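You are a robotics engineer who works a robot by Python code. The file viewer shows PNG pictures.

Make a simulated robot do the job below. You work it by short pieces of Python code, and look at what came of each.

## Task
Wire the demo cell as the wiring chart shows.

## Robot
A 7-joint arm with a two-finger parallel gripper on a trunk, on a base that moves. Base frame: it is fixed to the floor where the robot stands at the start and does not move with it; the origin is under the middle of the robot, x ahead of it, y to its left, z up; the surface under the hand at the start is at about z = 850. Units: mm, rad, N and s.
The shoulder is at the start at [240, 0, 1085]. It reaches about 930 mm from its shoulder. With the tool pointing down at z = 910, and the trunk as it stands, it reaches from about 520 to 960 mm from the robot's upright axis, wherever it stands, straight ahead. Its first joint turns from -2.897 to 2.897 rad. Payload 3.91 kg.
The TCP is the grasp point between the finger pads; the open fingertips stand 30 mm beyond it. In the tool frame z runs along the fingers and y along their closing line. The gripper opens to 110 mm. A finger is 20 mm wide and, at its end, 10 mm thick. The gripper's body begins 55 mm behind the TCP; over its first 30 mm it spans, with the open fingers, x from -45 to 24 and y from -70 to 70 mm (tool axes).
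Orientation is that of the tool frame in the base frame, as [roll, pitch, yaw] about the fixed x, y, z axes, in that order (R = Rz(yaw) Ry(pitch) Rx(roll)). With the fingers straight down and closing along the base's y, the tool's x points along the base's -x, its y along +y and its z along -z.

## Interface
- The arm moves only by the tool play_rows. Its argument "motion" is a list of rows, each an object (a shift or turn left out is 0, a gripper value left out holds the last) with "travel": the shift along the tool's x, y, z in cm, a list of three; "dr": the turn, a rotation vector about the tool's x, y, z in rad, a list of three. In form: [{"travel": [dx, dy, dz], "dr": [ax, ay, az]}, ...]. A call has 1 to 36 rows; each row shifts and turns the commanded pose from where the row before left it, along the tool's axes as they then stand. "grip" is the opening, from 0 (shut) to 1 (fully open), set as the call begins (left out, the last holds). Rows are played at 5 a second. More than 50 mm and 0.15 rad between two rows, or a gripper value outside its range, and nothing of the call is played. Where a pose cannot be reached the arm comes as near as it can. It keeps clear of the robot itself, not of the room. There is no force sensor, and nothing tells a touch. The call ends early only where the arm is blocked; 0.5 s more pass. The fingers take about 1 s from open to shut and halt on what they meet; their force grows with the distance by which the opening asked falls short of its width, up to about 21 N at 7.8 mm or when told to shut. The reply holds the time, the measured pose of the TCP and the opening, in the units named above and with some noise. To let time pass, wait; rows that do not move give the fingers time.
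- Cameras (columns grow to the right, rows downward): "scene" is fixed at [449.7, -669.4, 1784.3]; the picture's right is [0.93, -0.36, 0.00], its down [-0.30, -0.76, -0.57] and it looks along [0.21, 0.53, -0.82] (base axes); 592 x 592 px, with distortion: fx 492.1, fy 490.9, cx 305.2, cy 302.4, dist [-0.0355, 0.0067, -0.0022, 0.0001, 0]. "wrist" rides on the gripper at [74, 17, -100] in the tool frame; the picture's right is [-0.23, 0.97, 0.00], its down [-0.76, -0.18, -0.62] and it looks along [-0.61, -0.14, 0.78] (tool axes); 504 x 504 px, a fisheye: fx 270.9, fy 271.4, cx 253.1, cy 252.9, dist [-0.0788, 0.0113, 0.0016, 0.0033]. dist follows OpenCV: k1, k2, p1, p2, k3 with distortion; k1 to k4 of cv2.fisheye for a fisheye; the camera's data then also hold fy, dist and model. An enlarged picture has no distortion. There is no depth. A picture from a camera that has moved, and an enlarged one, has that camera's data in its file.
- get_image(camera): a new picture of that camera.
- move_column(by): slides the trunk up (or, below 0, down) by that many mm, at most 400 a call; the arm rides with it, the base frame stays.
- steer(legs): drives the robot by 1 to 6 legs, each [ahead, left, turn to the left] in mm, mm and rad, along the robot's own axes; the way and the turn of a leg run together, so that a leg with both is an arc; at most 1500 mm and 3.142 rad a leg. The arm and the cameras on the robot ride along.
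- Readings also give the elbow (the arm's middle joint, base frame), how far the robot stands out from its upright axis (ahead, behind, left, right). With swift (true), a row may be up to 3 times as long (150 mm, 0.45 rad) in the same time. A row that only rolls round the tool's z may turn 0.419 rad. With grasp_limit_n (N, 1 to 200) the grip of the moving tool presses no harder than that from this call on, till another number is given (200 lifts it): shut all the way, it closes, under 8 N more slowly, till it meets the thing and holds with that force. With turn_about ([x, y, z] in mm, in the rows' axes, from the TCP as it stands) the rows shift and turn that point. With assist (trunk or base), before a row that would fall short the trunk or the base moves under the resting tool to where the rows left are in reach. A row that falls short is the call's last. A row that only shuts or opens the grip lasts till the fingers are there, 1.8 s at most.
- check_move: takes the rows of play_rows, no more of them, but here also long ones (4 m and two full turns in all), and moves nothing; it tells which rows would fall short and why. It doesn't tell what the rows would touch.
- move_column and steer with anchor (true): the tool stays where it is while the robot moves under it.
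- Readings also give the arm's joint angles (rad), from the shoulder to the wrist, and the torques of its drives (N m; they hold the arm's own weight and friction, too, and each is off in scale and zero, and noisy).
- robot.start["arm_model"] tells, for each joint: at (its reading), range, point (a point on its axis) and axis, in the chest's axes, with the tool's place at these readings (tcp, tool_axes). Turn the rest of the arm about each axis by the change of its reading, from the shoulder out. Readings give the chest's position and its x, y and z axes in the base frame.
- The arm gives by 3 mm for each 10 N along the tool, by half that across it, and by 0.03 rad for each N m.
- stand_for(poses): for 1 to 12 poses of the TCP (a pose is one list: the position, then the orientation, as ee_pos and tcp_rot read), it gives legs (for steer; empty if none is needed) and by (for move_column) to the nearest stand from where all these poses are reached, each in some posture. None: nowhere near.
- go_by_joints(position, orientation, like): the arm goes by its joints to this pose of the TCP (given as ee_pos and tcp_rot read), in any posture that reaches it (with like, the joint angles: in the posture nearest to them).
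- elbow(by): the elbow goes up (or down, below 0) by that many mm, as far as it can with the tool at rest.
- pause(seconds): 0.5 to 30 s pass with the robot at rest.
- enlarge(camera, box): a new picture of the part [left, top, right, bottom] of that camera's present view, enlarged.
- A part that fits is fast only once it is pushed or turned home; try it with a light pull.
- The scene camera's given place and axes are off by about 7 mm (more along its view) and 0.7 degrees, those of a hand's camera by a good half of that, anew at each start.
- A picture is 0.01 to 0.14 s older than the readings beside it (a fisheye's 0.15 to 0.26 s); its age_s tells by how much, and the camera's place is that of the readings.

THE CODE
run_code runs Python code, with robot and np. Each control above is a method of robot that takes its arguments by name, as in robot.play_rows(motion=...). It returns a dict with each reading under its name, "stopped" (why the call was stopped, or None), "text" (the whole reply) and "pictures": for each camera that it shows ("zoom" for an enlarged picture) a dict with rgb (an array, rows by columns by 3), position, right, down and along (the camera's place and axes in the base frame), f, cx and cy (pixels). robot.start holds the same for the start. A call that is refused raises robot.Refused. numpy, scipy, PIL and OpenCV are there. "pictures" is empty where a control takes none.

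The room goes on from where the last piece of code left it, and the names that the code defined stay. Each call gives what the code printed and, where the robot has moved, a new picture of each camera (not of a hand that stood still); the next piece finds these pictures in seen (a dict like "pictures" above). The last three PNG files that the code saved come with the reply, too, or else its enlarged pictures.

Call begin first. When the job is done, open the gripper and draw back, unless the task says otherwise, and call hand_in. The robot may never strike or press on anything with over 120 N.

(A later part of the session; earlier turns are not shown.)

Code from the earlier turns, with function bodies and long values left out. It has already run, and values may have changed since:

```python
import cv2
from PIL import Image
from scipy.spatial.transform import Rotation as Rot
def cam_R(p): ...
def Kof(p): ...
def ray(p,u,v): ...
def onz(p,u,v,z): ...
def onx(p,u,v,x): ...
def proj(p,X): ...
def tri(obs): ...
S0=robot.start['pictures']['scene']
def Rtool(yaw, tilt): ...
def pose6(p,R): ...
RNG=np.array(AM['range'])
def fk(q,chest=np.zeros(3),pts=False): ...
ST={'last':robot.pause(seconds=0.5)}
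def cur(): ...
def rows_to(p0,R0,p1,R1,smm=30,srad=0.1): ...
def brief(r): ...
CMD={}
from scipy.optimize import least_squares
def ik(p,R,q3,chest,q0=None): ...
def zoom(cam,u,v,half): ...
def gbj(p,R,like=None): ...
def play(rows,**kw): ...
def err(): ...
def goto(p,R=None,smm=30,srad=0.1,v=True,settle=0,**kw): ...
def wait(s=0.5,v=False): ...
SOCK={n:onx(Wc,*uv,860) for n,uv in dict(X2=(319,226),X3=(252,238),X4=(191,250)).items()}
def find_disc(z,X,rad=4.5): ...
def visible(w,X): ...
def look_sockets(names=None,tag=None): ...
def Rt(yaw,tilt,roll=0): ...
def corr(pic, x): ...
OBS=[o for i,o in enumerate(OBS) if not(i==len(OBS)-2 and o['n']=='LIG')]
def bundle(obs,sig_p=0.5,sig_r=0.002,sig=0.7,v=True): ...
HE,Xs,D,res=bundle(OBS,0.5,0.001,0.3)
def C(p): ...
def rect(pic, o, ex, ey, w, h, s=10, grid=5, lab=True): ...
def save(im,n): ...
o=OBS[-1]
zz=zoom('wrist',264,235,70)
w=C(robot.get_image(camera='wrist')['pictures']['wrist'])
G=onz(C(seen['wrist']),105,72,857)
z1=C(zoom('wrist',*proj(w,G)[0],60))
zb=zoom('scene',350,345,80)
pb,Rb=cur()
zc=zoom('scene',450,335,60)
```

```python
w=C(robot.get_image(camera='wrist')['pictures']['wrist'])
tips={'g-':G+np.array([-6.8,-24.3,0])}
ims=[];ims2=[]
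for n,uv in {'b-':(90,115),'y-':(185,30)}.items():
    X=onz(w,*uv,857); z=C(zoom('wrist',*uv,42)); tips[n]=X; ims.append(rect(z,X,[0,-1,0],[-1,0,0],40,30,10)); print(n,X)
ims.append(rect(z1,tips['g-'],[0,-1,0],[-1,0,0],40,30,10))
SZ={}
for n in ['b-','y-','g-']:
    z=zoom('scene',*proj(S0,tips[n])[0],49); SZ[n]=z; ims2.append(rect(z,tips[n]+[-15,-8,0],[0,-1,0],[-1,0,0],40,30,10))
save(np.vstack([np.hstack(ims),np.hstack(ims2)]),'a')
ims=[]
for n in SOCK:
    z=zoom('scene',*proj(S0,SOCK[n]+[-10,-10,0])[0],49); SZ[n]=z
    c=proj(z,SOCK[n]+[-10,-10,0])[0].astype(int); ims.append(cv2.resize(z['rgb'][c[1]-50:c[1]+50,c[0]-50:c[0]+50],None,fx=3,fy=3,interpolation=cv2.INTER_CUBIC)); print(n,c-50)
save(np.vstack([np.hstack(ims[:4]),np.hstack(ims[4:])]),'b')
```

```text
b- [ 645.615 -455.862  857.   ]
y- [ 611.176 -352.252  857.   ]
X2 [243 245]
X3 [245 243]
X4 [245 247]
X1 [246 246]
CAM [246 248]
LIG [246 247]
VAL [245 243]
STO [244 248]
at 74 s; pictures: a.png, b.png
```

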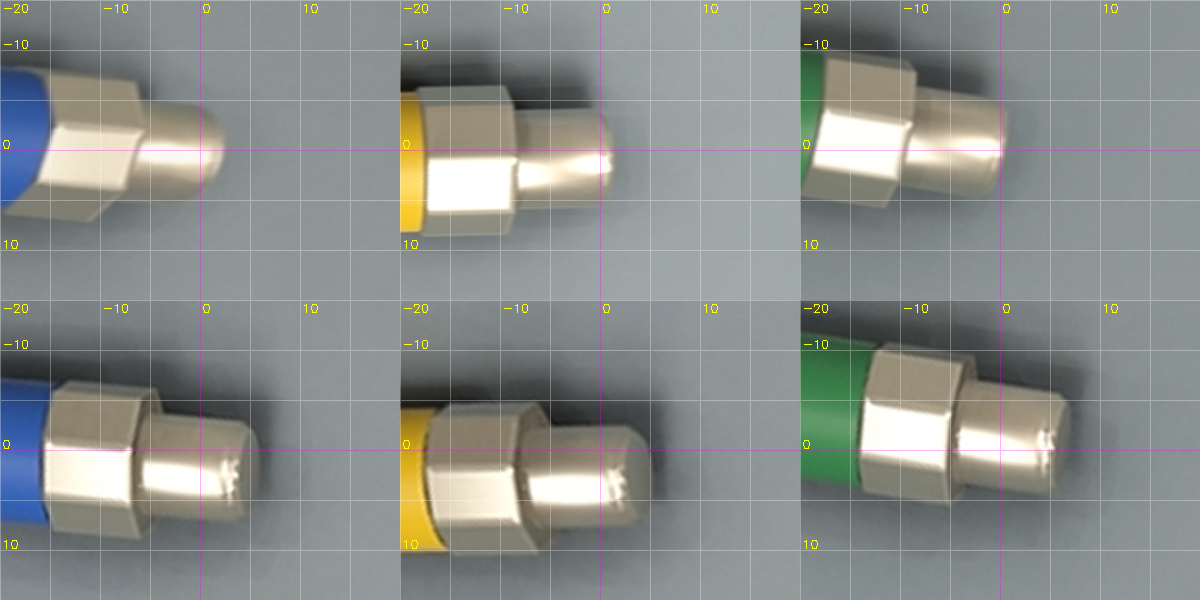

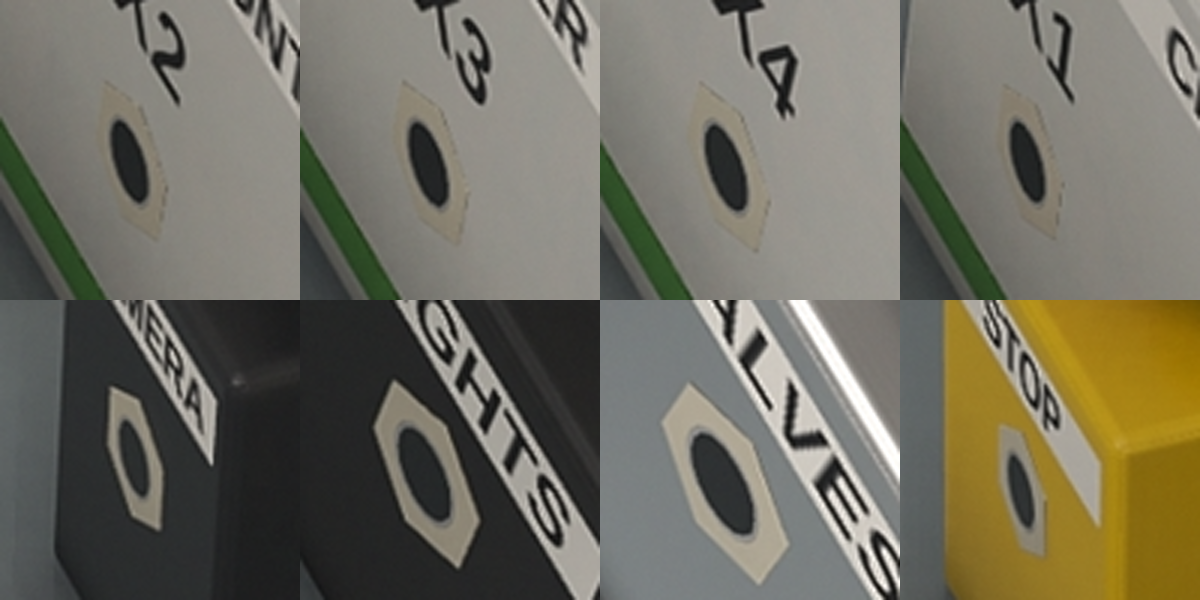

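```python
so=[]
for n,(c0,uv) in dict(X2=((243,245),(130,161)),X3=((245,243),(128,164)),X4=((245,247),(126,167)),X1=((246,246),(128,161)),CAM=((246,248),(135,158)),LIG=((246,247),(126,174)),VAL=((245,243),(123,184))).items():
    so.append((SZ[n],np.array(c0)+(np.array(uv)+.5)/3-.5,SOCK[n]))
for n,(a,b) in {'b-':((4.2,2.2),(2.3,.3)),'y-':((3.3,2.7),(1.2,.7)),'g-':((5.5,-.5),(.2,0))}.items():
    so.append((SZ[n],proj(SZ[n],tips[n]+[-15-a[1],-8-a[0],0])[0],tips[n]+[-b[1],-b[0],0]))
def fs(x): return np.r_[np.ravel([(proj(corr(z,x),X)[0]-uv)/1.5 for z,uv,X in so]),x[:3]/0.012,x[3:]/8]
s=least_squares(fs,np.zeros(6),method='lm',x_scale='jac'); SE=s.x; print(SE,(fs(SE)[:-6]*1.5).reshape(-1,2).T)
def CS(p): return corr(p,SE)
uv=np.array([244,248])+(np.array([121,190])+.5)/3-.5
print('STO',onx(CS(SZ['STO']),*uv,857.3)); SOCK['STO']=onx(CS(SZ['STO']),*uv,857.3)
# tower
zc_=CS(zc)
def ony(p,u,v,y):
    o,d=ray(p,u,v); return o+d*(y-o[1])/d[1]
y=SOCK['LIG'][1]
print('top centre',ony(zc_,386,126,y),'stem base',ony(zc_,266,380,y),'box corner',onx(zc_,238,472,860.3))
t=ony(zc_,386,126,y); print(onz(zc_,316,118,t[2])-t,onz(zc_,457,137,t[2])-t)
# overlay of tool grid on hand
zb_=CS(zb); im=zb['rgb'].copy()
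for yy,col in ((-25,(255,255,0)),):
  for x in (-45,-60,-75,-90):
    for zt in (-55,-70,-85,-100,-115,-130):
        u,v=proj(zb_,pb+Rb@np.array([x,yy,zt]))[0]; cv2.circle(im,(int(u),int(v)),2,col,-1)
for X in ([10,-55,30],[-10,-55,30],[-45,-70,-55],[24,-70,-55],[-45,-70,-85],[24,-70,-85],[74,17,-100]):
    u,v=proj(zb_,pb+Rb@np.array(X))[0]; cv2.circle(im,(int(u),int(v)),3,(255,0,0),-1)
save(cv2.resize(im,None,fx=1.6,fy=1.6),'a')
```

```text
[ 0.011  0.005 -0.008  4.943  0.776 16.967] [[-0.317 -0.37  -0.245 -0.265 -0.799  0.289  2.056  3.765  1.989 -6.182]
 [ 0.017 -0.567 -0.566  0.4    0.554 -0.285  0.881  2.901 -1.559 -1.736]]
STO [857.3   352.514 895.705]
top centre [ 891.558 -315.702 1106.141] stem base [ 892.564 -315.702  930.949] box corner [ 860.3   -348.457  932.446]
[-20.719  11.46    0.   ] [ 20.25  -12.614   0.   ]
at 74 s; pictures: a.png
```

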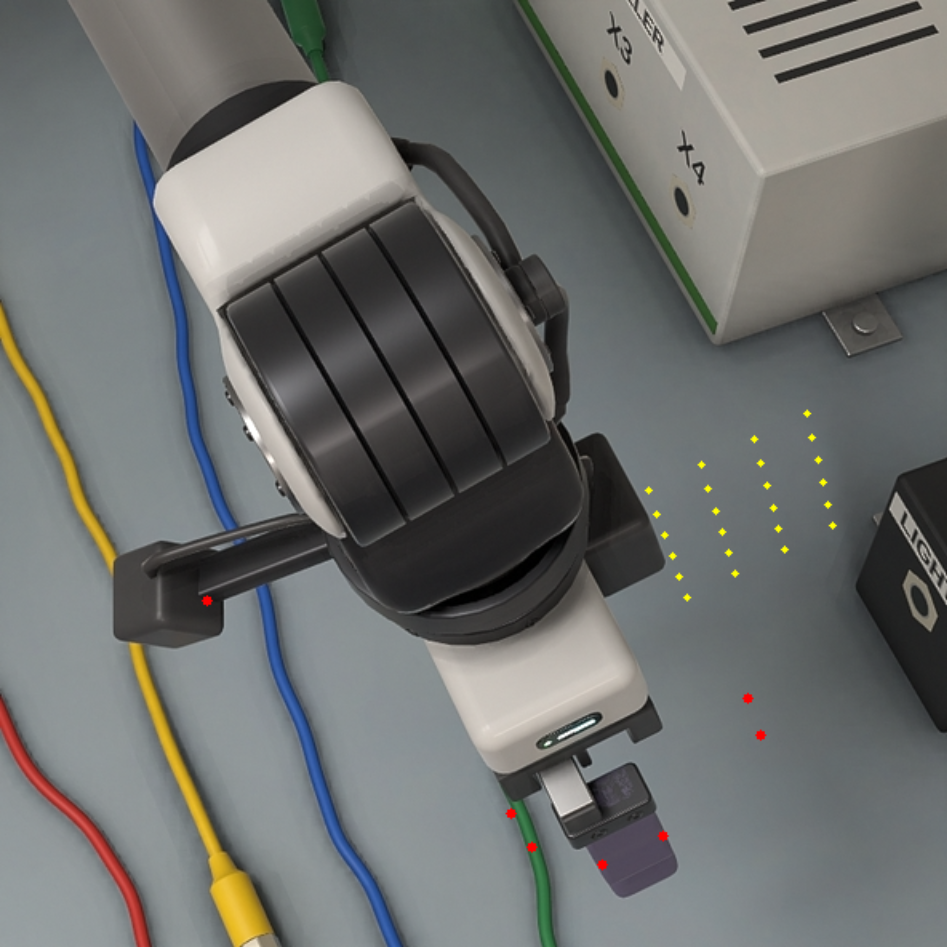

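```python
def chestp(): return np.array(ST['last']['chest position'])
TH=0.3
def ikf(p,R,q3,chest):
    q,e,m,el=ik(np.array(p,float),R,q3,chest)
    q[5]*=-1;q[4]-=np.pi;q[6]-=np.pi;q=(q+np.pi)%(2*np.pi)-np.pi
    return q,e,min((q-RNG[:,0]).min(),(RNG[:,1]-q).min()),el
for n,(p,s) in {'val':([833,-456,920],0),'lig':([833,-316,920],0),'X1':([833,44,920],0),'stop':([830,352,920],0),'g-':([690,-495,883],-1),'r-':([575,-505,883],-1),'y-':([611,-315,883],-1),'g+':([785,25,883],1),'b+':([722,305,883],1),'r+':([545,72,883],1),'y+':([585,340,883],1)}.items():
    for q3 in (1.6,1.9):
        q,e,m,el=ikf(p,Rtool(s*np.pi/2,TH),q3,chestp()); print(n,np.round(q,2),'%.3f %.2f'%(e,m),np.round(el))
qa=np.array([-0.2,1.85,1.45,1.75,1.75,0.3,1.63]); qb=qa.copy(); qb[4]-=np.pi;qb[5]*=-1;qb[6]-=np.pi
for q in (qa,qb):
    p,R,js=fk(q,chestp(),True); print(p,R[:,2],js[3],js[5])
print(onz(CS(S0),60,383,0),onz(CS(S0),180,346,0),onz(CS(seen['scene']),167,181,850),onz(CS(seen['scene']),301,579,850))
```

```text
val [ 0.36  1.63  1.6   0.69 -1.37 -1.45 -1.06] 0.000 0.54 [ 563. -161. 1105.]
val [ 0.38  1.73  1.9   0.69 -1.66 -1.34 -1.07] 0.000 0.43 [ 558. -165. 1132.]
lig [-0.1   1.65  1.6   1.28 -1.38 -1.45 -1.19] 0.000 0.51 [ 600.    2. 1114.]
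lig [-0.07  1.87  1.9   1.28 -1.67 -1.24 -1.2 ] 0.000 0.30 [ 589.  -11. 1179.]
X1 [-0.92  1.69  1.6   1.67 -1.47 -1.31 -0.78] 0.000 0.48 [ 485.  263. 1126.]
X1 [-0.86  1.99  1.9   1.67 -1.77 -1.   -0.76] 0.000 0.17 [ 482.  231. 1223.]
stop [-1.18  1.65  1.6   1.18 -1.65 -1.27 -0.  ] 0.000 0.52 [ 409.  318. 1112.]
stop [-1.14  1.84  1.9   1.18 -1.96 -1.08  0.05] 0.000 0.32 [ 415.  305. 1171.]
g- [ 0.14  1.58  1.6   1.25 -1.64 -1.25  0.19] 0.000 0.59 [ 591.  -87. 1087.]
g- [ 0.18  1.79  1.9   1.25 -1.96 -1.04  0.24] 0.000 0.38 [ 582.  -97. 1151.]
r- [ 0.13  1.58  1.6   1.58 -1.54 -1.24 -0.15] 0.000 0.58 [ 592.  -83. 1089.]
r- [ 0.19  1.87  1.9   1.58 -1.85 -0.96 -0.11] 0.000 0.29 [ 575.  -97. 1181.]
y- [-0.4   1.59  1.6   1.99 -1.57 -1.24 -0.03] 0.000 0.57 [ 585.  106. 1091.]
y- [-0.32  2.01  1.9   1.99 -1.89 -0.81  0.05] 0.000 0.16 [ 564.   72. 1228.]
g+ [-0.75  1.58  1.6   1.62 -1.39 -1.77 -2.43] 0.000 0.24 [ 528.  219. 1089.]
g+ [-0.69  1.88  1.9   1.62 -1.68 -1.47 -2.44] 0.000 0.28 [ 527.  195. 1185.]
b+ [-1.29  1.58  1.6   1.65 -1.3  -1.64 -1.92] 0.000 0.36 [ 372.  336. 1089.]
b+ [-1.24  1.89  1.9   1.65 -1.59 -1.34 -1.96] 0.000 0.27 [ 384.  315. 1188.]
r+ [-1.27  1.59  1.6   2.47 -1.45 -1.82 -2.75] 0.000 0.10 [ 380.  333. 1090.]
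r+ [-1.14  2.26  1.9   2.47 -1.7  -1.13 -2.75] 0.000 -0.10 [ 388.  244. 1307.]
y+ [-1.69  1.59  1.6   2.01 -1.29 -1.63 -1.89] 0.000 0.37 [ 233.  361. 1091.]
y+ [-1.61  2.02  1.9   2.01 -1.56 -1.2  -1.96] 0.000 0.15 [ 261.  330. 1231.]
[ 642.843 -523.75  1181.673] [ 0.13  -0.971 -0.2  ] [ 584.627   34.092 1189.027] [ 616.28  -324.652 1222.65 ]
[ 642.85  -523.76  1181.787] [ 0.13  -0.971 -0.2  ] [ 584.627   34.092 1189.027] [ 616.329 -324.647 1222.724]
[-125.533  487.922    0.   ] [360.704 488.067   0.   ] [491.377 474.386 850.   ] [ 492.526 -575.877  850.   ]
at 74 s; pictures: none, as the robot has not moved
```

```python
goto([680,-330,1060],Rt(0,0.3))
p,R=fk(qa,chestp()); gbj(p,R,like=qa)
try: gbj(p,R,like=qb)
except robot.Refused as e: print('refused',e)
```

```text
t=75.2 pos=[676.9, -330.1, 1061.2] rot=[-3.139, 0.302, 3.137] w=110.1 q=[-0.166, 1.813, 1.346, 1.698, 1.606, 1.749, 1.616] elbow=[588.1, 25.0, 1180.0] stopped=None err [-3.1 -0.1  1.2] [-0.002 -0.002 -0.005]
t=77.7 pos=[642.6, -523.1, 1183.5] rot=[-1.81, 0.534, -3.128] w=110.1 q=[-0.202, 1.888, 1.475, 1.749, 1.737, 0.274, 1.609] elbow=[580.5, 32.5, 1202.0] stopped=None
t=82.4 pos=[642.7, -522.7, 1183.0] rot=[-1.806, 0.53, -3.13] w=110.1 q=[-0.194, 1.798, 1.407, 1.751, -1.381, -0.351, -1.478] elbow=[589.1, 32.9, 1174.0] stopped=None
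at 82 s; pictures: scene, wrist
```

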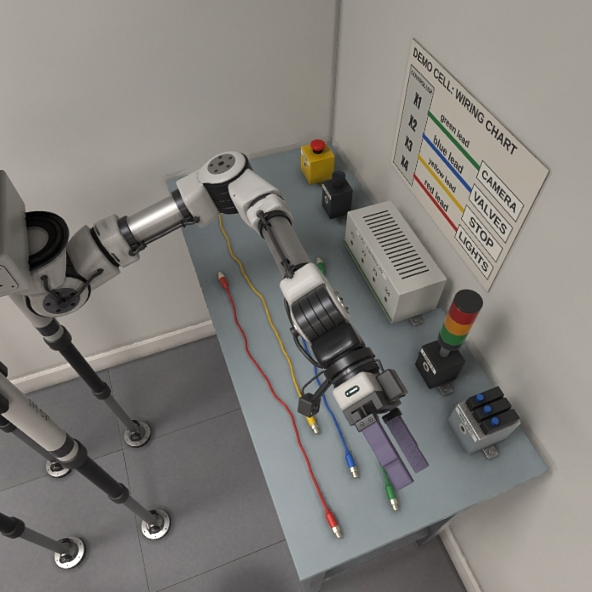

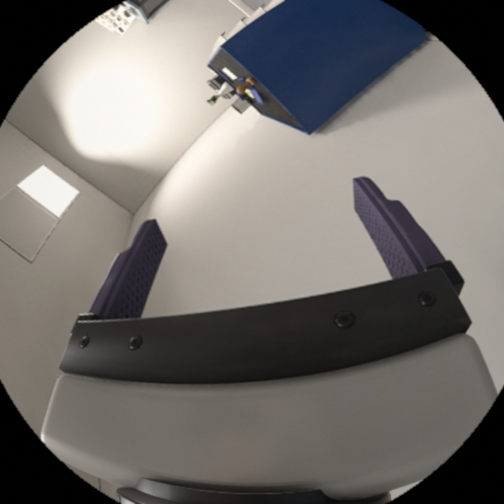

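```python
p=[700,-200,1020];R=Rtool(0,TH)
q,e,m,el=ikf(p,R,1.5,chestp()); print(q,m,el); gbj(p,R,like=q)
def intool(pic):
    p,R=cur(); q=dict(pic); q['position']=R.T@(pic['position']-p)
    for k in ('right','down','along'): q[k]=R.T@pic[k]
    return q
def mark(im,pic,pts,col=(255,0,0),k=1):
    for X in pts:
        u,v=(proj(pic,X)[0]+.5)*k-.5; cv2.drawMarker(im,(int(round(u)),int(round(v))),col,cv2.MARKER_CROSS,9,1)
    return im
ims=[]
for g in (1.0,0.4,0.13):
    play([{'travel':[0,0,0]}]*6,grip=g); wait(1); wd=ST['last']['grip_width']
    w=intool(C(robot.get_image(camera='wrist')['pictures']['wrist'])); print(wd,w['position'],w['along'],w['right'])
    row=[]
    for sgn in (-1,1):
        z=intool(C(zoom('wrist',*proj(w,[0,sgn*wd/2,25])[0],42)))
        row.append(mark(z['rgb'].copy(),z,[[x,sgn*wd/2,zz] for x in (-10,10) for zz in (30,20,10)]))
    ims.append(np.vstack(row))
save(np.hstack(ims),'a')
```

```text
[-0.567  1.981  1.5    1.943 -1.682 -1.432 -1.406] 0.18333793633633677 [ 536.876  146.553 1232.337]
t=84.5 pos=[699.3, -199.6, 1020.4] rot=[3.141, 0.3, 3.139] w=110.1 q=[-0.562, 1.932, 1.464, 1.941, -1.649, -1.484, -1.408] elbow=[544.5, 150.9, 1216.0] stopped=None
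110.1 [ 70.207  14.397 -97.33 ] [-0.602 -0.142  0.786] [-0.224  0.975  0.005]
44.1 [ 70.206  14.297 -97.33 ] [-0.602 -0.142  0.786] [-0.224  0.975  0.005]
14.2 [ 70.206  14.297 -97.33 ] [-0.602 -0.142  0.786] [-0.224  0.975  0.005]
at 93 s; pictures: scene, wrist, a.png
```

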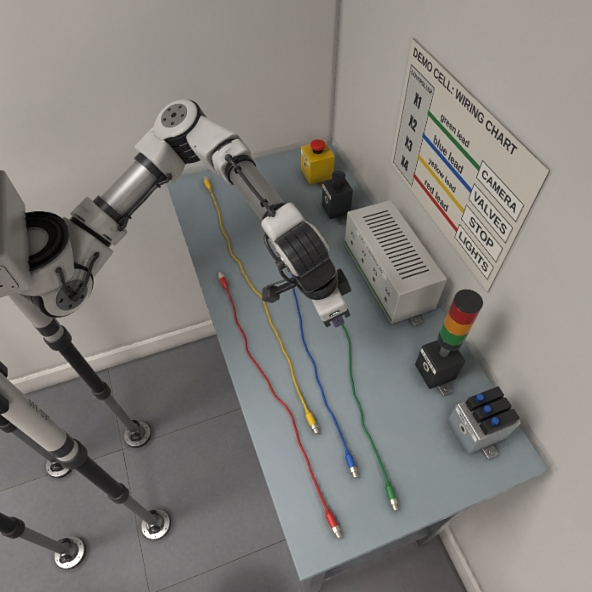

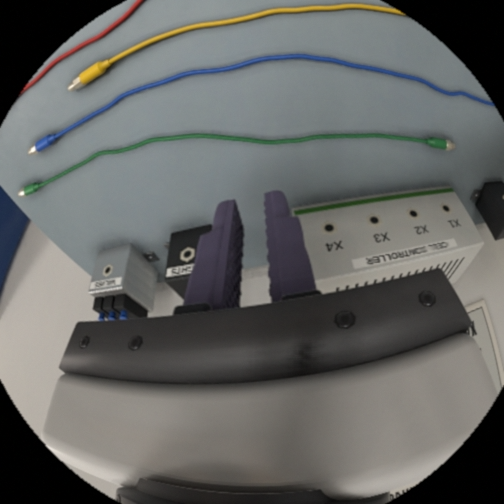

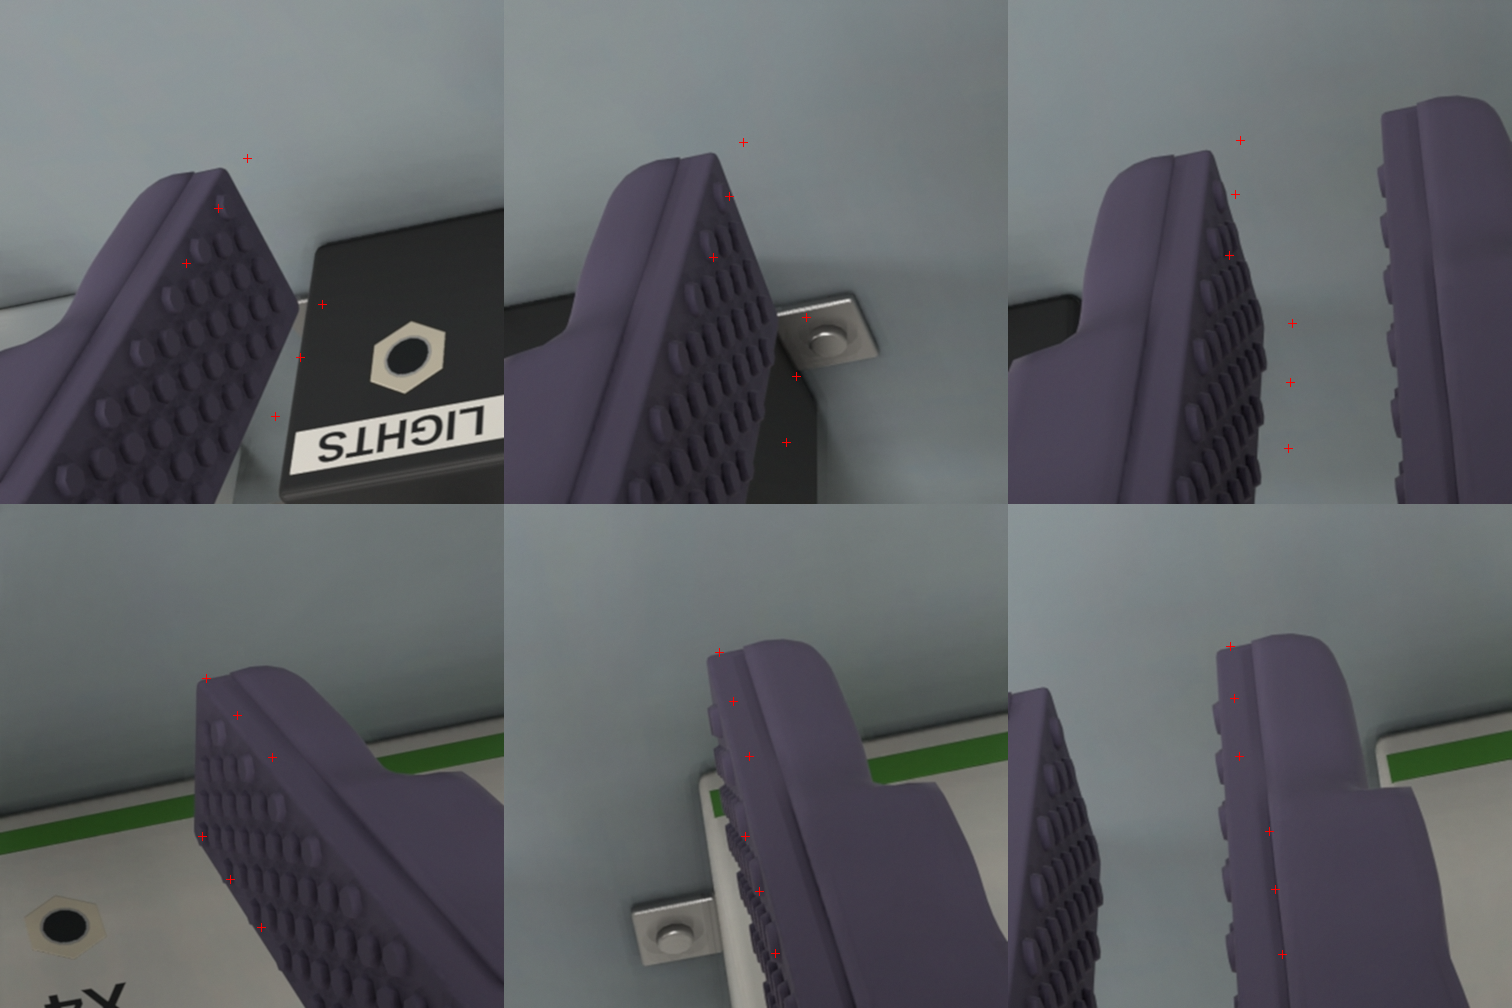

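```python
from scipy.optimize import minimize
YOFF=-1.9; ZP=857.0
def cmask(rgb,col):
    h=cv2.cvtColor(rgb,cv2.COLOR_RGB2HSV); H,S,V=[h[...,i].astype(int) for i in range(3)]
    if col=='g': m=(H>50)&(H<85)&(S>80)
    if col=='b': m=(H>100)&(H<125)&(S>105)
    if col=='y': m=(H>16)&(H<32)&(S>125)
    if col=='r': m=((H<8)|(H>170))&(S>100)
    return m&(V>25)
PROF=[(19,7),(42,7),(45,4.6),(52,3.4)]
def ring(tip,d,s,r,n=32):
    a=np.cross(d,[0.1,0.2,1.]);a/=np.linalg.norm(a);b=np.cross(d,a);t=np.linspace(0,2*np.pi,n,endpoint=False)
    return tip-d*s+r*(np.outer(np.cos(t),a)+np.outer(np.sin(t),b))
def hull(pic,tip,d,r1,r2):
    return cv2.convexHull(proj(pic,np.vstack([ring(tip,d,*r1),ring(tip,d,*r2)])).astype(np.float32))[:,0]
def sil(pic,tip,d):
    m=np.zeros(pic['rgb'].shape[:2],np.uint8)
    segs=[((10,7),(19,7),0)]+[(a,b,255) for a,b in zip(PROF[:-1],PROF[1:])]+[((52,2.25),(56,2.25),255)]
    segs.sort(key=lambda g:-abs((tip-d*(g[0][0]+g[1][0])/2-pic['position'])@d))
    behind=(pic['position']-(tip-19*d))@d<0
    order=[g for g in segs if g[2]==0]+[g for g in segs if g[2]] if behind else [g for g in segs if g[2]]+[g for g in segs if g[2]==0]
    for a,b,c in order: cv2.fillConvexPoly(m,np.round(hull(pic,tip,d,a,b)*16).astype(np.int32),c,cv2.LINE_AA,4)
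    return m/255.
def outline(im,pic,tip,d,k=1,col=(255,0,255)):
    for a,b in [((0,3.5),(1.5,5)),((1.5,5),(10,5)),((10,7.2),(19,7.2)),((19,7),(42,7)),((45,4.6),(52,3.4))]:
        cv2.polylines(im,[np.round(((hull(pic,tip,d,a,b)+.5)*k-.5)*16).astype(np.int32)],True,col,1,cv2.LINE_AA,4)
    return im
def dirv(h,pit=0): return np.array([np.cos(h)*np.cos(pit),np.sin(h)*np.cos(pit),np.sin(pit)])
def fit_table(col,tip,h,half=55,name='a'):
    wait(0.8); w=C(robot.get_image(camera='wrist')['pictures']['wrist']); tip=np.array([tip[0],tip[1],ZP])
    z=C(zoom('wrist',*proj(w,tip-28*dirv(h))[0],half)); M=cmask(z['rgb'],col).astype(np.float32)
    # coarse: centre of the thick part
    ppm=z['f']/((tip-z['position'])@z['along']); dt=cv2.distanceTransform(M.astype(np.uint8),cv2.DIST_L2,5)
    vv,uu=np.nonzero(dt>0.8*dt.max()); c=onz(z,uu.mean(),vv.mean(),ZP); best=None
    def cost(x):
        d=dirv(x[2]/30); S=sil(z,np.array([x[0],x[1],ZP])+31*d,d); return (S*(1-2*M)).sum()/ppm**2
    hs=[h+dh for dh in np.linspace(-.6,.6,13)]; h0=min(hs,key=lambda a:cost([c[0],c[1],a*30]))
    x0=np.array([c[0],c[1],h0*30]); s=minimize(cost,x0,method='Nelder-Mead',options=dict(initial_simplex=np.vstack([x0,x0+np.eye(3)*1.5]),xatol=.02,fatol=.05))
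    h=s.x[2]/30; tip=np.array([s.x[0],s.x[1],ZP])+31*dirv(h); print('tip',tip,'heading %.3f'%h,'score %.0f'%s.fun)
    save(outline(cv2.resize(z['rgb'],None,fx=1.5,fy=1.5),z,tip,dirv(h),1.5),name); return tip,h
def tcp_for(tip,h,s=31,up=0,th=None):
    th=TH if th is None else th
    R=Rtool(h,th); zt=850+1.5+10*np.sin(th)+30*np.cos(th); t=(zt-ZP)/np.cos(th)
    return tip-s*dirv(h)-R@np.array([0,YOFF,t])+[0,0,up],R
tip=onz(CS(S0),319,257,ZP); print(tip)
p,R=tcp_for(tip,np.pi/2,up=50)
goto([720,-60,1000],Rtool(0.8,TH),grip=0.4); goto(p+[0,0,40],R); goto(p,R)
tip,h=fit_table('g',tip,np.pi/2)
```

```text
[781.102  59.064 857.   ]
t=95.1 pos=[721.5, -60.8, 1000.2] rot=[-3.138, 0.297, -2.342] w=43.8 q=[-0.784, 1.892, 1.494, 1.948, -1.621, -1.635, -1.965] elbow=[508.1, 216.3, 1203.0] stopped=None err [ 1.5 -0.8  0.2] [-0.005 -0.    -0.001]
t=97.2 pos=[780.0, 21.6, 973.6] rot=[3.138, 0.3, -1.576] w=43.8 q=[-0.745, 1.859, 1.637, 1.62, -1.66, -1.719, -2.412] elbow=[518.1, 211.9, 1187.1] stopped=None err [0.798 1.615 0.485] [ 0.     0.003 -0.004]
t=98.3 pos=[779.1, 19.8, 932.8] rot=[3.141, 0.301, -1.578] w=43.8 q=[-0.742, 1.813, 1.689, 1.642, -1.614, -1.669, -2.438] elbow=[520.6, 209.9, 1168.0] stopped=None err [-0.102 -0.185 -0.315] [ 0.001  0.001 -0.007]
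tip [779.069  57.399 857.   ] heading 1.414 score -553
at 99 s; pictures: scene, wrist, a.png
```

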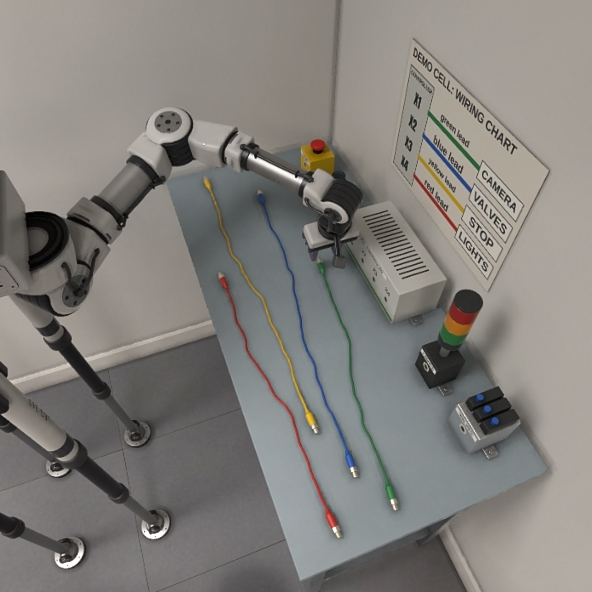

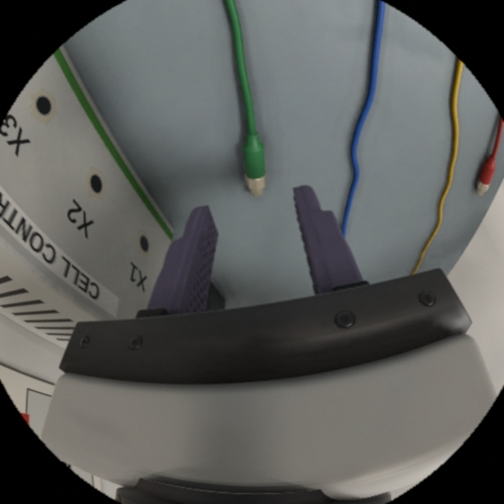

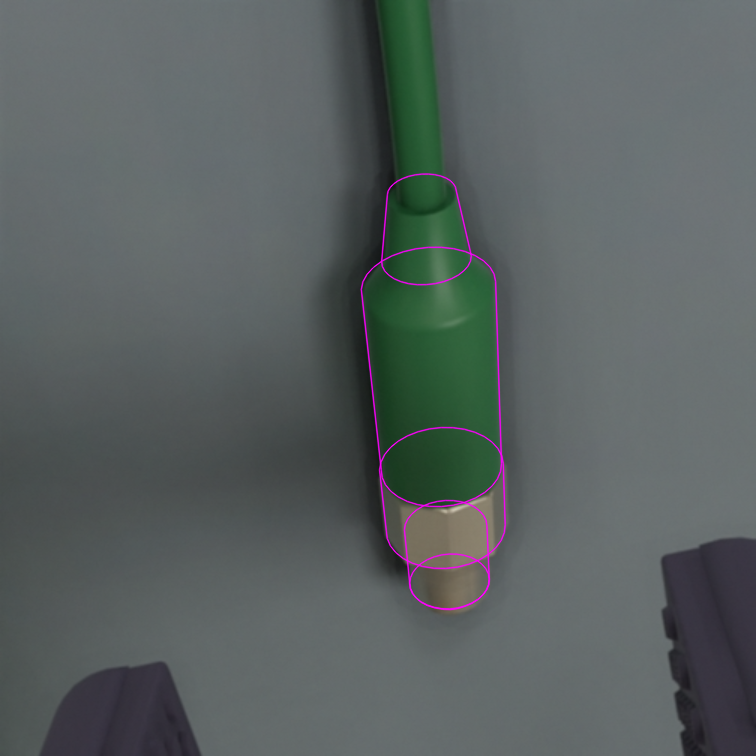

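```python
print('ctrl top',onx(zb_,765/1.6,177/1.6,859.5))
p,R=tcp_for(tip,h,up=18); goto(p,R,smm=10,srad=0.05,grip=0.33)
tip,h=fit_table('g',tip,h)
z=zoom('scene',340,255,49)
```

```text
ctrl top [ 859.5  -178.53  963.38]
t=100.2 pos=[771.0, 18.8, 900.8] rot=[3.138, 0.3, -1.729] w=35.9 q=[-0.768, 1.772, 1.717, 1.719, -1.536, -1.609, -2.349] elbow=[521.4, 222.5, 1151.6] stopped=None err [-0.091 -0.296 -0.315] [ 0.001  0.003 -0.   ]
tip [778.423  57.491 857.   ] heading 1.419 score -503
at 101 s; pictures: scene, wrist, a.png
```

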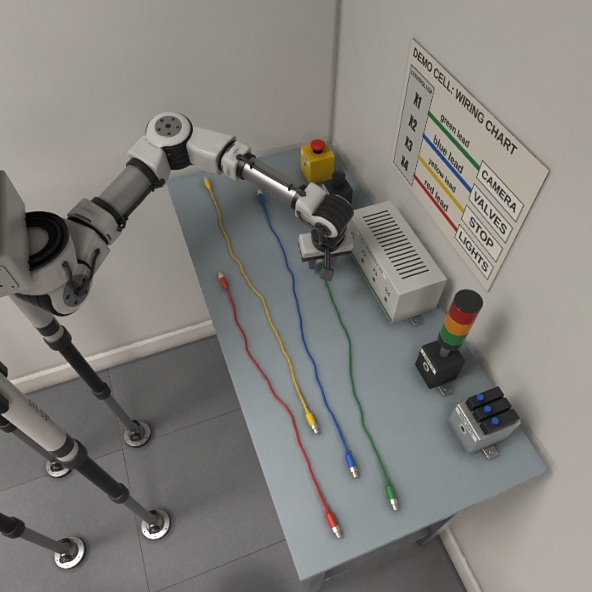

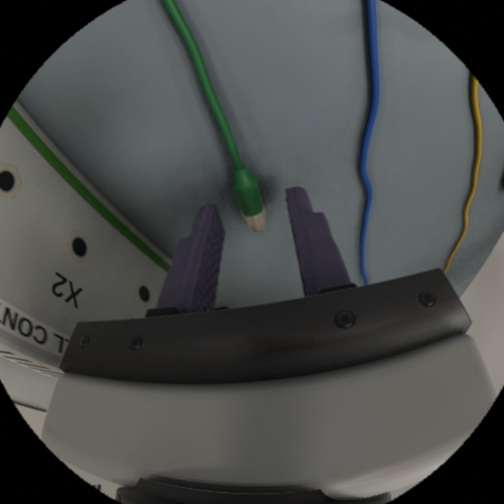

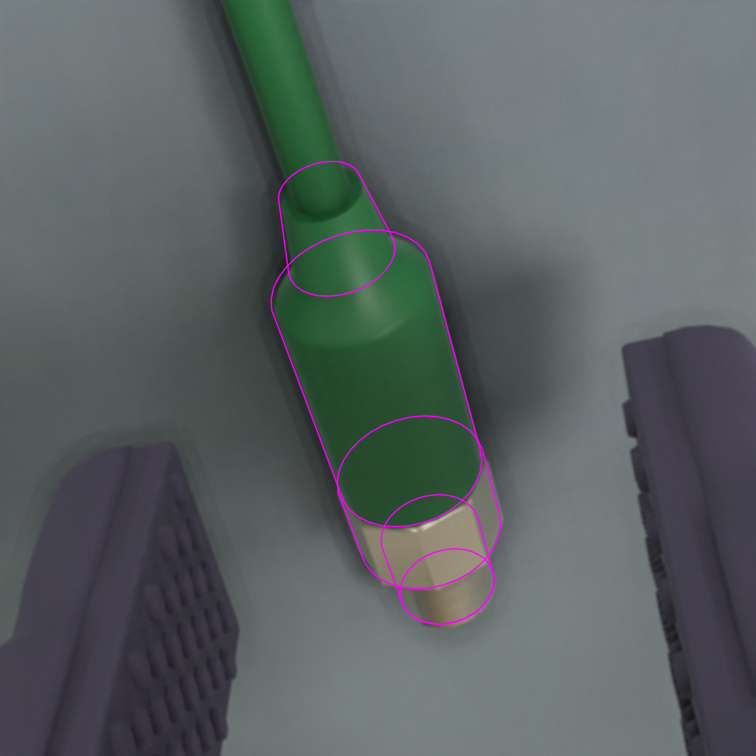

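```python
p,R=tcp_for(tip,h); goto(p,R,smm=4,srad=0.05); wait(0.8,True)
tip,h=fit_table('g',tip,h)
pc,Rc=cur(); print('in tool: tip',Rc.T@(tip-pc),'s31',Rc.T@(tip-31*dirv(h)-pc),'dir',Rc.T@dirv(h),ST['last']['joint torques'])
```

```text
t=102.5 pos=[769.8, 19.5, 884.0] rot=[3.14, 0.3, -1.727] w=35.9 q=[-0.766, 1.752, 1.747, 1.723, -1.513, -1.583, -2.36] elbow=[518.8, 220.9, 1142.4] stopped=None err [-0.837  0.351  0.885] [ 0.     0.002 -0.004]
t=103.3 pos=[769.8, 19.3, 883.9] rot=[3.14, 0.3, -1.727] w=35.9 q=[-0.766, 1.752, 1.747, 1.723, -1.513, -1.583, -2.361] elbow=[518.8, 220.9, 1142.4] stopped=None err [-0.837  0.151  0.785] [ 0.     0.002 -0.004]
tip [779.324  56.732 857.   ] heading 1.419 score -489
in tool: tip [-28.667  -3.66   37.124] s31 [ 0.948 -3.788 27.963] dir [-0.955  0.004  0.296] [-0.42, 21.13, -9.54, -0.42, 0.13, -0.32, 0.05]
at 104 s; pictures: scene, wrist, a.png
```

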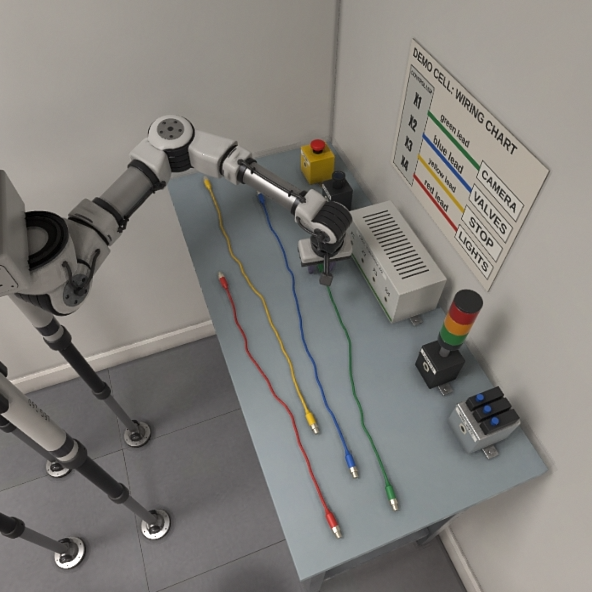

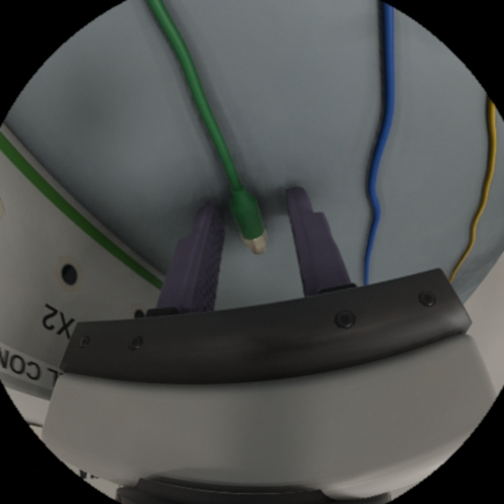

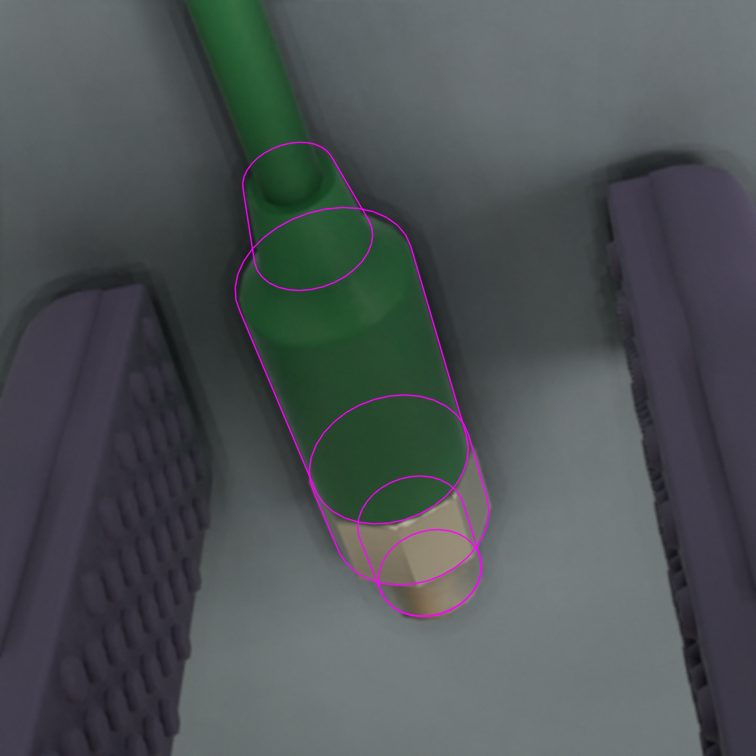

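```python
Z0={'travel':[0,0,0]}
goto(CMD['p']+CMD['R']@np.array([0,-1.2,0])+[0,0,-1.6]-0.5*dirv(h),smm=2); wait(0.8,True)
tip,h=fit_table('g',tip,h)
pc,Rc=cur(); TIP_T=Rc.T@(tip-pc); DIR_T=Rc.T@dirv(h); print('in tool: tip',TIP_T,'s31',TIP_T-31*DIR_T,DIR_T)
r=play([Z0]*6,grip=0.0); wait(0.5,True)
def handview(tipT,dT,name=None,half=42):
    w=intool(C(robot.get_image(camera='wrist')['pictures']['wrist']))
    z=intool(C(zoom('wrist',250,222,half)))
    im=outline(cv2.resize(z['rgb'],None,fx=1.5,fy=1.5,interpolation=cv2.INTER_CUBIC),z,tipT,dT,1.5)
    if name: save(im,name)
    return z,im
TIP_T[1]=YOFF;DIR_T[1]=0
z1,im1=handview(TIP_T,DIR_T)
goto(CMD['p']+[0,0,38],smm=8); wait(1,True)
z2,im2=handview(TIP_T,DIR_T)
save(np.hstack([im1,im2]),'a')
```

```text
t=104.8 pos=[770.4, 18.3, 882.6] rot=[3.14, 0.3, -1.727] w=35.9 q=[-0.761, 1.749, 1.749, 1.717, -1.511, -1.583, -2.36] elbow=[523.8, 217.3, 1140.5] stopped=None err [-1.347 -0.173  1.085] [ 0.     0.002 -0.004]
t=105.6 pos=[770.4, 18.3, 882.6] rot=[3.14, 0.3, -1.727] w=35.9 q=[-0.761, 1.749, 1.749, 1.717, -1.511, -1.583, -2.36] elbow=[523.8, 217.3, 1140.5] stopped=None err [-1.347 -0.173  1.085] [ 0.     0.002 -0.004]
tip [779.312  55.188 857.   ] heading 1.420 score -485
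in tool: tip [-28.571  -3.122  35.63 ] s31 [ 1.044 -3.289 26.469] [-0.955  0.005  0.296]
t=108.7 pos=[770.4, 18.3, 882.6] rot=[3.14, 0.3, -1.727] w=13.2 q=[-0.761, 1.749, 1.749, 1.717, -1.511, -1.583, -2.36] elbow=[523.8, 217.3, 1140.5] stopped=None err [-1.347 -0.173  1.085] [ 0.     0.002 -0.004]
t=110.1 pos=[770.8, 18.7, 920.1] rot=[3.14, 0.3, -1.727] w=13.2 q=[-0.77, 1.81, 1.698, 1.714, -1.574, -1.621, -2.339] elbow=[515.0, 218.4, 1164.8] stopped=None err [-0.947  0.227  0.585] [ 0.     0.002 -0.004]
t=111.1 pos=[770.7, 18.5, 920.2] rot=[3.14, 0.3, -1.727] w=13.2 q=[-0.77, 1.808, 1.698, 1.714, -1.574, -1.621, -2.339] elbow=[515.0, 218.4, 1164.8] stopped=None err [-1.047  0.027  0.685] [ 0.     0.002 -0.004]
at 111 s; pictures: scene, wrist, a.png
```

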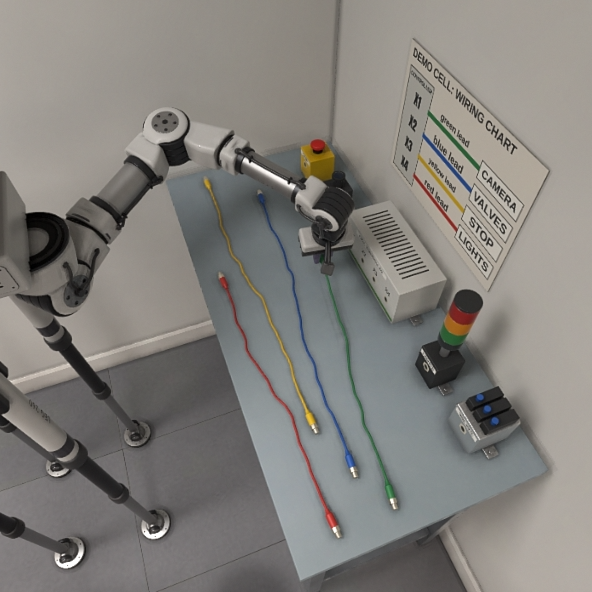

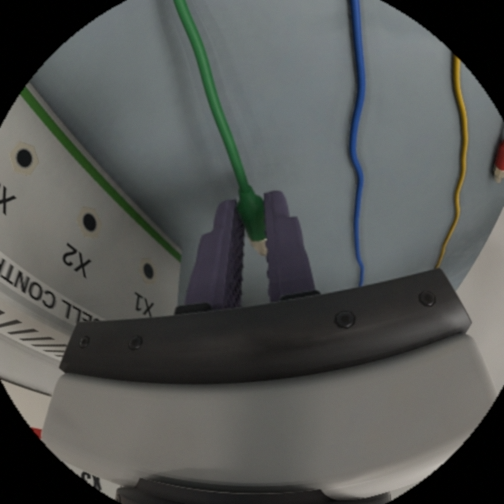

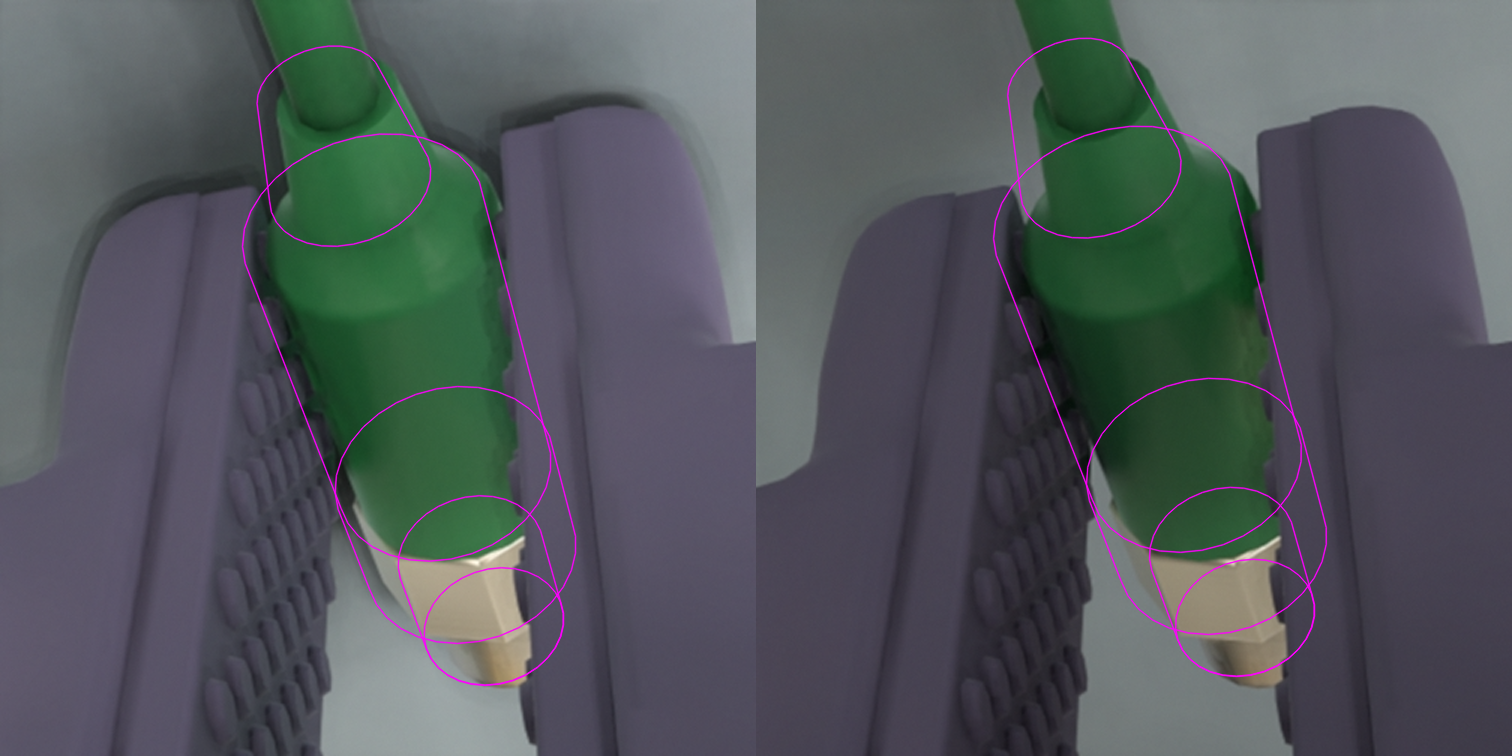

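```python
seen_t=set();rowsA=[]
for o in OBS:
    if o['tag'] in seen_t: continue
    seen_t.add(o['tag']); rowsA.append(np.r_[o['R'].T@(o['z']['position']-o['p']),1000*Rot.from_matrix(o['R'].T@cam_R(o['z'])).as_rotvec()])
rowsA=np.array(rowsA); print(rowsA); print(rowsA.mean(0),rowsA.std(0))
print(z1['position'],z2['position'])
NP=rowsA.mean(0)[:3]; NR=Rot.from_rotvec(rowsA.mean(0)[3:]/1000).as_matrix()
OBS2=[]
for o in OBS:
    z=dict(o['z']); z['position']=o['p']+o['R']@NP; z['right'],z['down'],z['along']=(o['R']@NR).T; OBS2.append(dict(o,z=z))
_=bundle(OBS2,0.5,0.001,0.3)
for i in range(4):
    wait(0.5); p,R=cur(); w=robot.get_image(camera='wrist')['pictures']['wrist']; print(p,w['position'],R.T@(w['position']-p))
```

```text
[[  74.346   17.682 -101.324 -478.276 -601.505 1723.39 ]
 [  74.577   16.651  -99.672 -477.386 -601.988 1722.282]
 [  74.543   16.478 -100.029 -478.263 -600.611 1724.97 ]
 [  73.676   16.352 -100.26  -478.188 -602.884 1724.418]
 [  73.972   15.985 -101.184 -477.04  -600.372 1723.881]
 [  74.167   15.431 -100.233 -477.279 -603.084 1723.361]
 [  74.601   16.397 -100.901 -478.372 -603.534 1724.232]
 [  75.614   15.749 -100.706 -479.192 -597.376 1722.221]
 [  74.11    16.128 -102.422 -480.1   -603.376 1724.772]
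 [  74.223   17.644 -101.004 -476.331 -603.164 1723.747]
 [  73.753   18.581 -101.484 -478.505 -602.601 1724.424]
 [  74.196   15.088  -98.782 -477.785 -600.941 1721.602]
 [  75.635   17.097 -100.399 -480.722 -602.621 1724.232]
 [  75.457   17.169 -101.539 -477.879 -602.781 1724.269]
 [  73.323   16.093  -99.769 -477.66  -601.123 1723.465]
 [  75.314   15.893  -99.821 -477.637 -602.771 1723.904]
 [  73.722   15.299 -101.054 -476.847 -603.14  1723.448]
 [  73.101   15.201 -101.421 -478.002 -603.827 1722.92 ]]
[  74.352   16.384 -100.667 -478.081 -602.094 1723.641] [0.732 0.926 0.85  1.052 1.529 0.89 ]
[ 71.721  15.009 -96.103] [ 71.783  15.18  -96.654]
he mrad [ 3.595 -4.276 -4.06 ] [1.077 0.753 6.46 ] +- [1.055 1.242 0.831 0.497 0.767 0.509]
rms 0.1260207412488167 max 0.3406515628913098 cost 99.55188047819239 n 132
CAM [861.91  204.537 894.084] [0.841 0.677 0.895] 2
LIG [ 860.329 -314.749  894.967] [0.584 0.52  0.827] 9
STO [867.213 363.352 889.919] [4.334 6.923 2.742] 2
VAL [ 860.021 -454.276  894.938] [0.728 0.597 0.887] 5
X1 [860.998  44.547 894.544] [0.519 0.483 0.798] 10
X2 [860.9   -15.355 894.642] [0.468 0.48  0.789] 12
X3 [860.732 -75.268 894.752] [0.447 0.48  0.786] 14
X4 [ 860.642 -135.143  894.818] [0.45  0.479 0.788] 12
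pose sd [0.777 0.436 0.638 0.51  0.313 0.607]
[770.7  18.5 920.2] [738.9 -79.2 994.1] [  75.087   16.374 -100.556]
[770.7  18.5 920.2] [738.9 -79.2 994.2] [  75.058   16.374 -100.652]
[770.7  18.5 920.2] [738.9 -79.2 994.1] [  75.087   16.374 -100.556]
[770.7  18.5 920.2] [738.9 -79.2 994.2] [  75.058   16.374 -100.652]
at 113 s; pictures: scene, wrist
```

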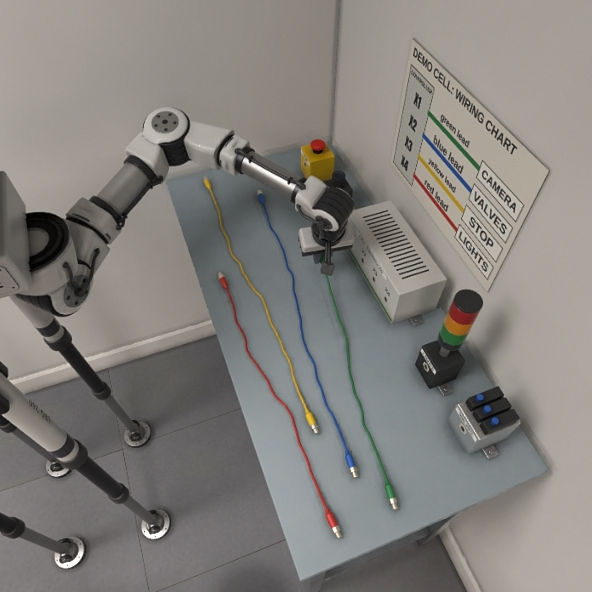

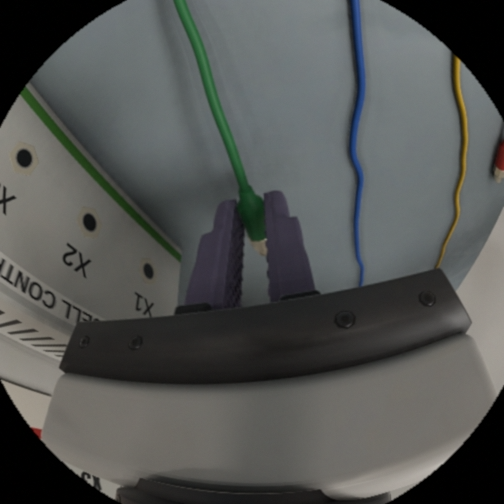

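```python
def avgpic(pic,p,R):
    z=dict(pic); z['position']=(p+R@NP+pic['position'])/2
    U,S_,V=np.linalg.svd(R@NR+cam_R(pic)); z['right'],z['down'],z['along']=(U@V).T; return z
OBS3=[dict(o,z=avgpic(o['z'],o['p'],o['R'])) for o in OBS]
HE,Xs,D,res=bundle(OBS3,0.35,0.0007,0.25)
sto=SOCK['STO'].copy(); SOCK.update(Xs); SOCK['STO']=np.array([860,353.5,894.4])
def C(pic): return corr(avgpic(pic,*cur()),HE)
CT_P=NP+NR@HE[3:]; CT_R=NR@Rot.from_rotvec(HE[:3]).as_matrix(); print(CT_P,CT_R.T)
def CT(pic):
    q=dict(pic); q['position']=CT_P; q['right'],q['down'],q['along']=CT_R.T; return q
def intool(pic): return CT(pic)
def tip_pose(tipW,h=0,pit=0):
    # tool pose that puts the held plug's tip at tipW, pointing along heading h
    th=np.arctan2(DIR_T[2],-DIR_T[0]); yw=np.arcsin(DIR_T[1])
    R=Rtool(h-yw,th+pit); return np.array(tipW,float)-R@TIP_T,R
goto(CMD['p']+[-15,110,12],smm=15)
p,R=tip_pose([800,204,905]); goto(p,R,smm=12,srad=0.08)
p,R=tip_pose(SOCK['CAM']+[-30,0,0]); goto(p,R,smm=8); wait(1,True)
z=zoom('scene',*proj(CS(S0),SOCK['CAM']+[-25,0,0])[0],49)
z=zoom('wrist',255,240,55)
```

```text
he mrad [ 4.789 -2.278 -4.559] [0.308 0.48  5.88 ] +- [0.769 0.893 0.591 0.356 0.545 0.359]
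rms 0.12460851965866375 max 0.3321648220696716 cost 129.3657312108683 n 132
CAM [859.947 204.164 894.181] [0.607 0.486 0.64 ] 2
LIG [ 860.362 -315.239  894.335] [0.418 0.373 0.586] 9
STO [865.435 363.391 889.915] [3.414 5.496 2.153] 2
VAL [ 860.543 -455.355  894.178] [0.52  0.426 0.63 ] 5
X1 [859.887  44.454 894.282] [0.367 0.343 0.566] 10
X2 [859.962 -15.444 894.319] [0.33  0.341 0.559] 12
X3 [859.976 -75.365 894.37 ] [0.315 0.341 0.556] 14
X4 [ 860.08  -135.283  894.377] [0.317 0.341 0.558] 12
pose sd [0.623 0.3   0.542 0.428 0.36  0.371]
[ 70.35   15.768 -96.365] [[-0.225  0.974  0.004]
 [-0.766 -0.174 -0.619]
 [-0.602 -0.143  0.785]]
t=115.1 pos=[755.8, 130.0, 932.9] rot=[3.14, 0.299, -1.727] w=13.2 q=[-1.012, 1.824, 1.676, 1.758, -1.552, -1.587, -2.149] elbow=[456.0, 279.6, 1169.6] stopped=None err [-0.947  1.527  1.385] [-0.001  0.002 -0.004]
t=119.2 pos=[761.4, 205.3, 931.7] rot=[3.14, 0.297, 3.138] w=13.2 q=[-1.314, 1.705, 1.581, 1.784, -1.562, -1.269, -0.487] elbow=[365.1, 335.2, 1136.6] stopped=None err [-0.776 -0.6    1.105] [ 0.002  0.003 -0.003]
t=120.4 pos=[791.4, 205.9, 919.3] rot=[3.14, 0.295, 3.139] w=13.2 q=[-1.236, 1.676, 1.599, 1.676, -1.541, -1.265, -0.457] elbow=[389.6, 329.1, 1121.9] stopped=None err [-0.722 -0.164 -0.476] [ 0.002  0.005 -0.002]
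t=121.4 pos=[791.4, 205.4, 919.6] rot=[3.139, 0.298, 3.139] w=13.2 q=[-1.236, 1.676, 1.597, 1.677, -1.541, -1.265, -0.459] elbow=[389.6, 329.1, 1121.9] stopped=None err [-0.722 -0.664 -0.176] [ 0.002  0.002 -0.002]
at 121 s; pictures: scene, wrist, 299_zoom.png, 300_zoom.png
```

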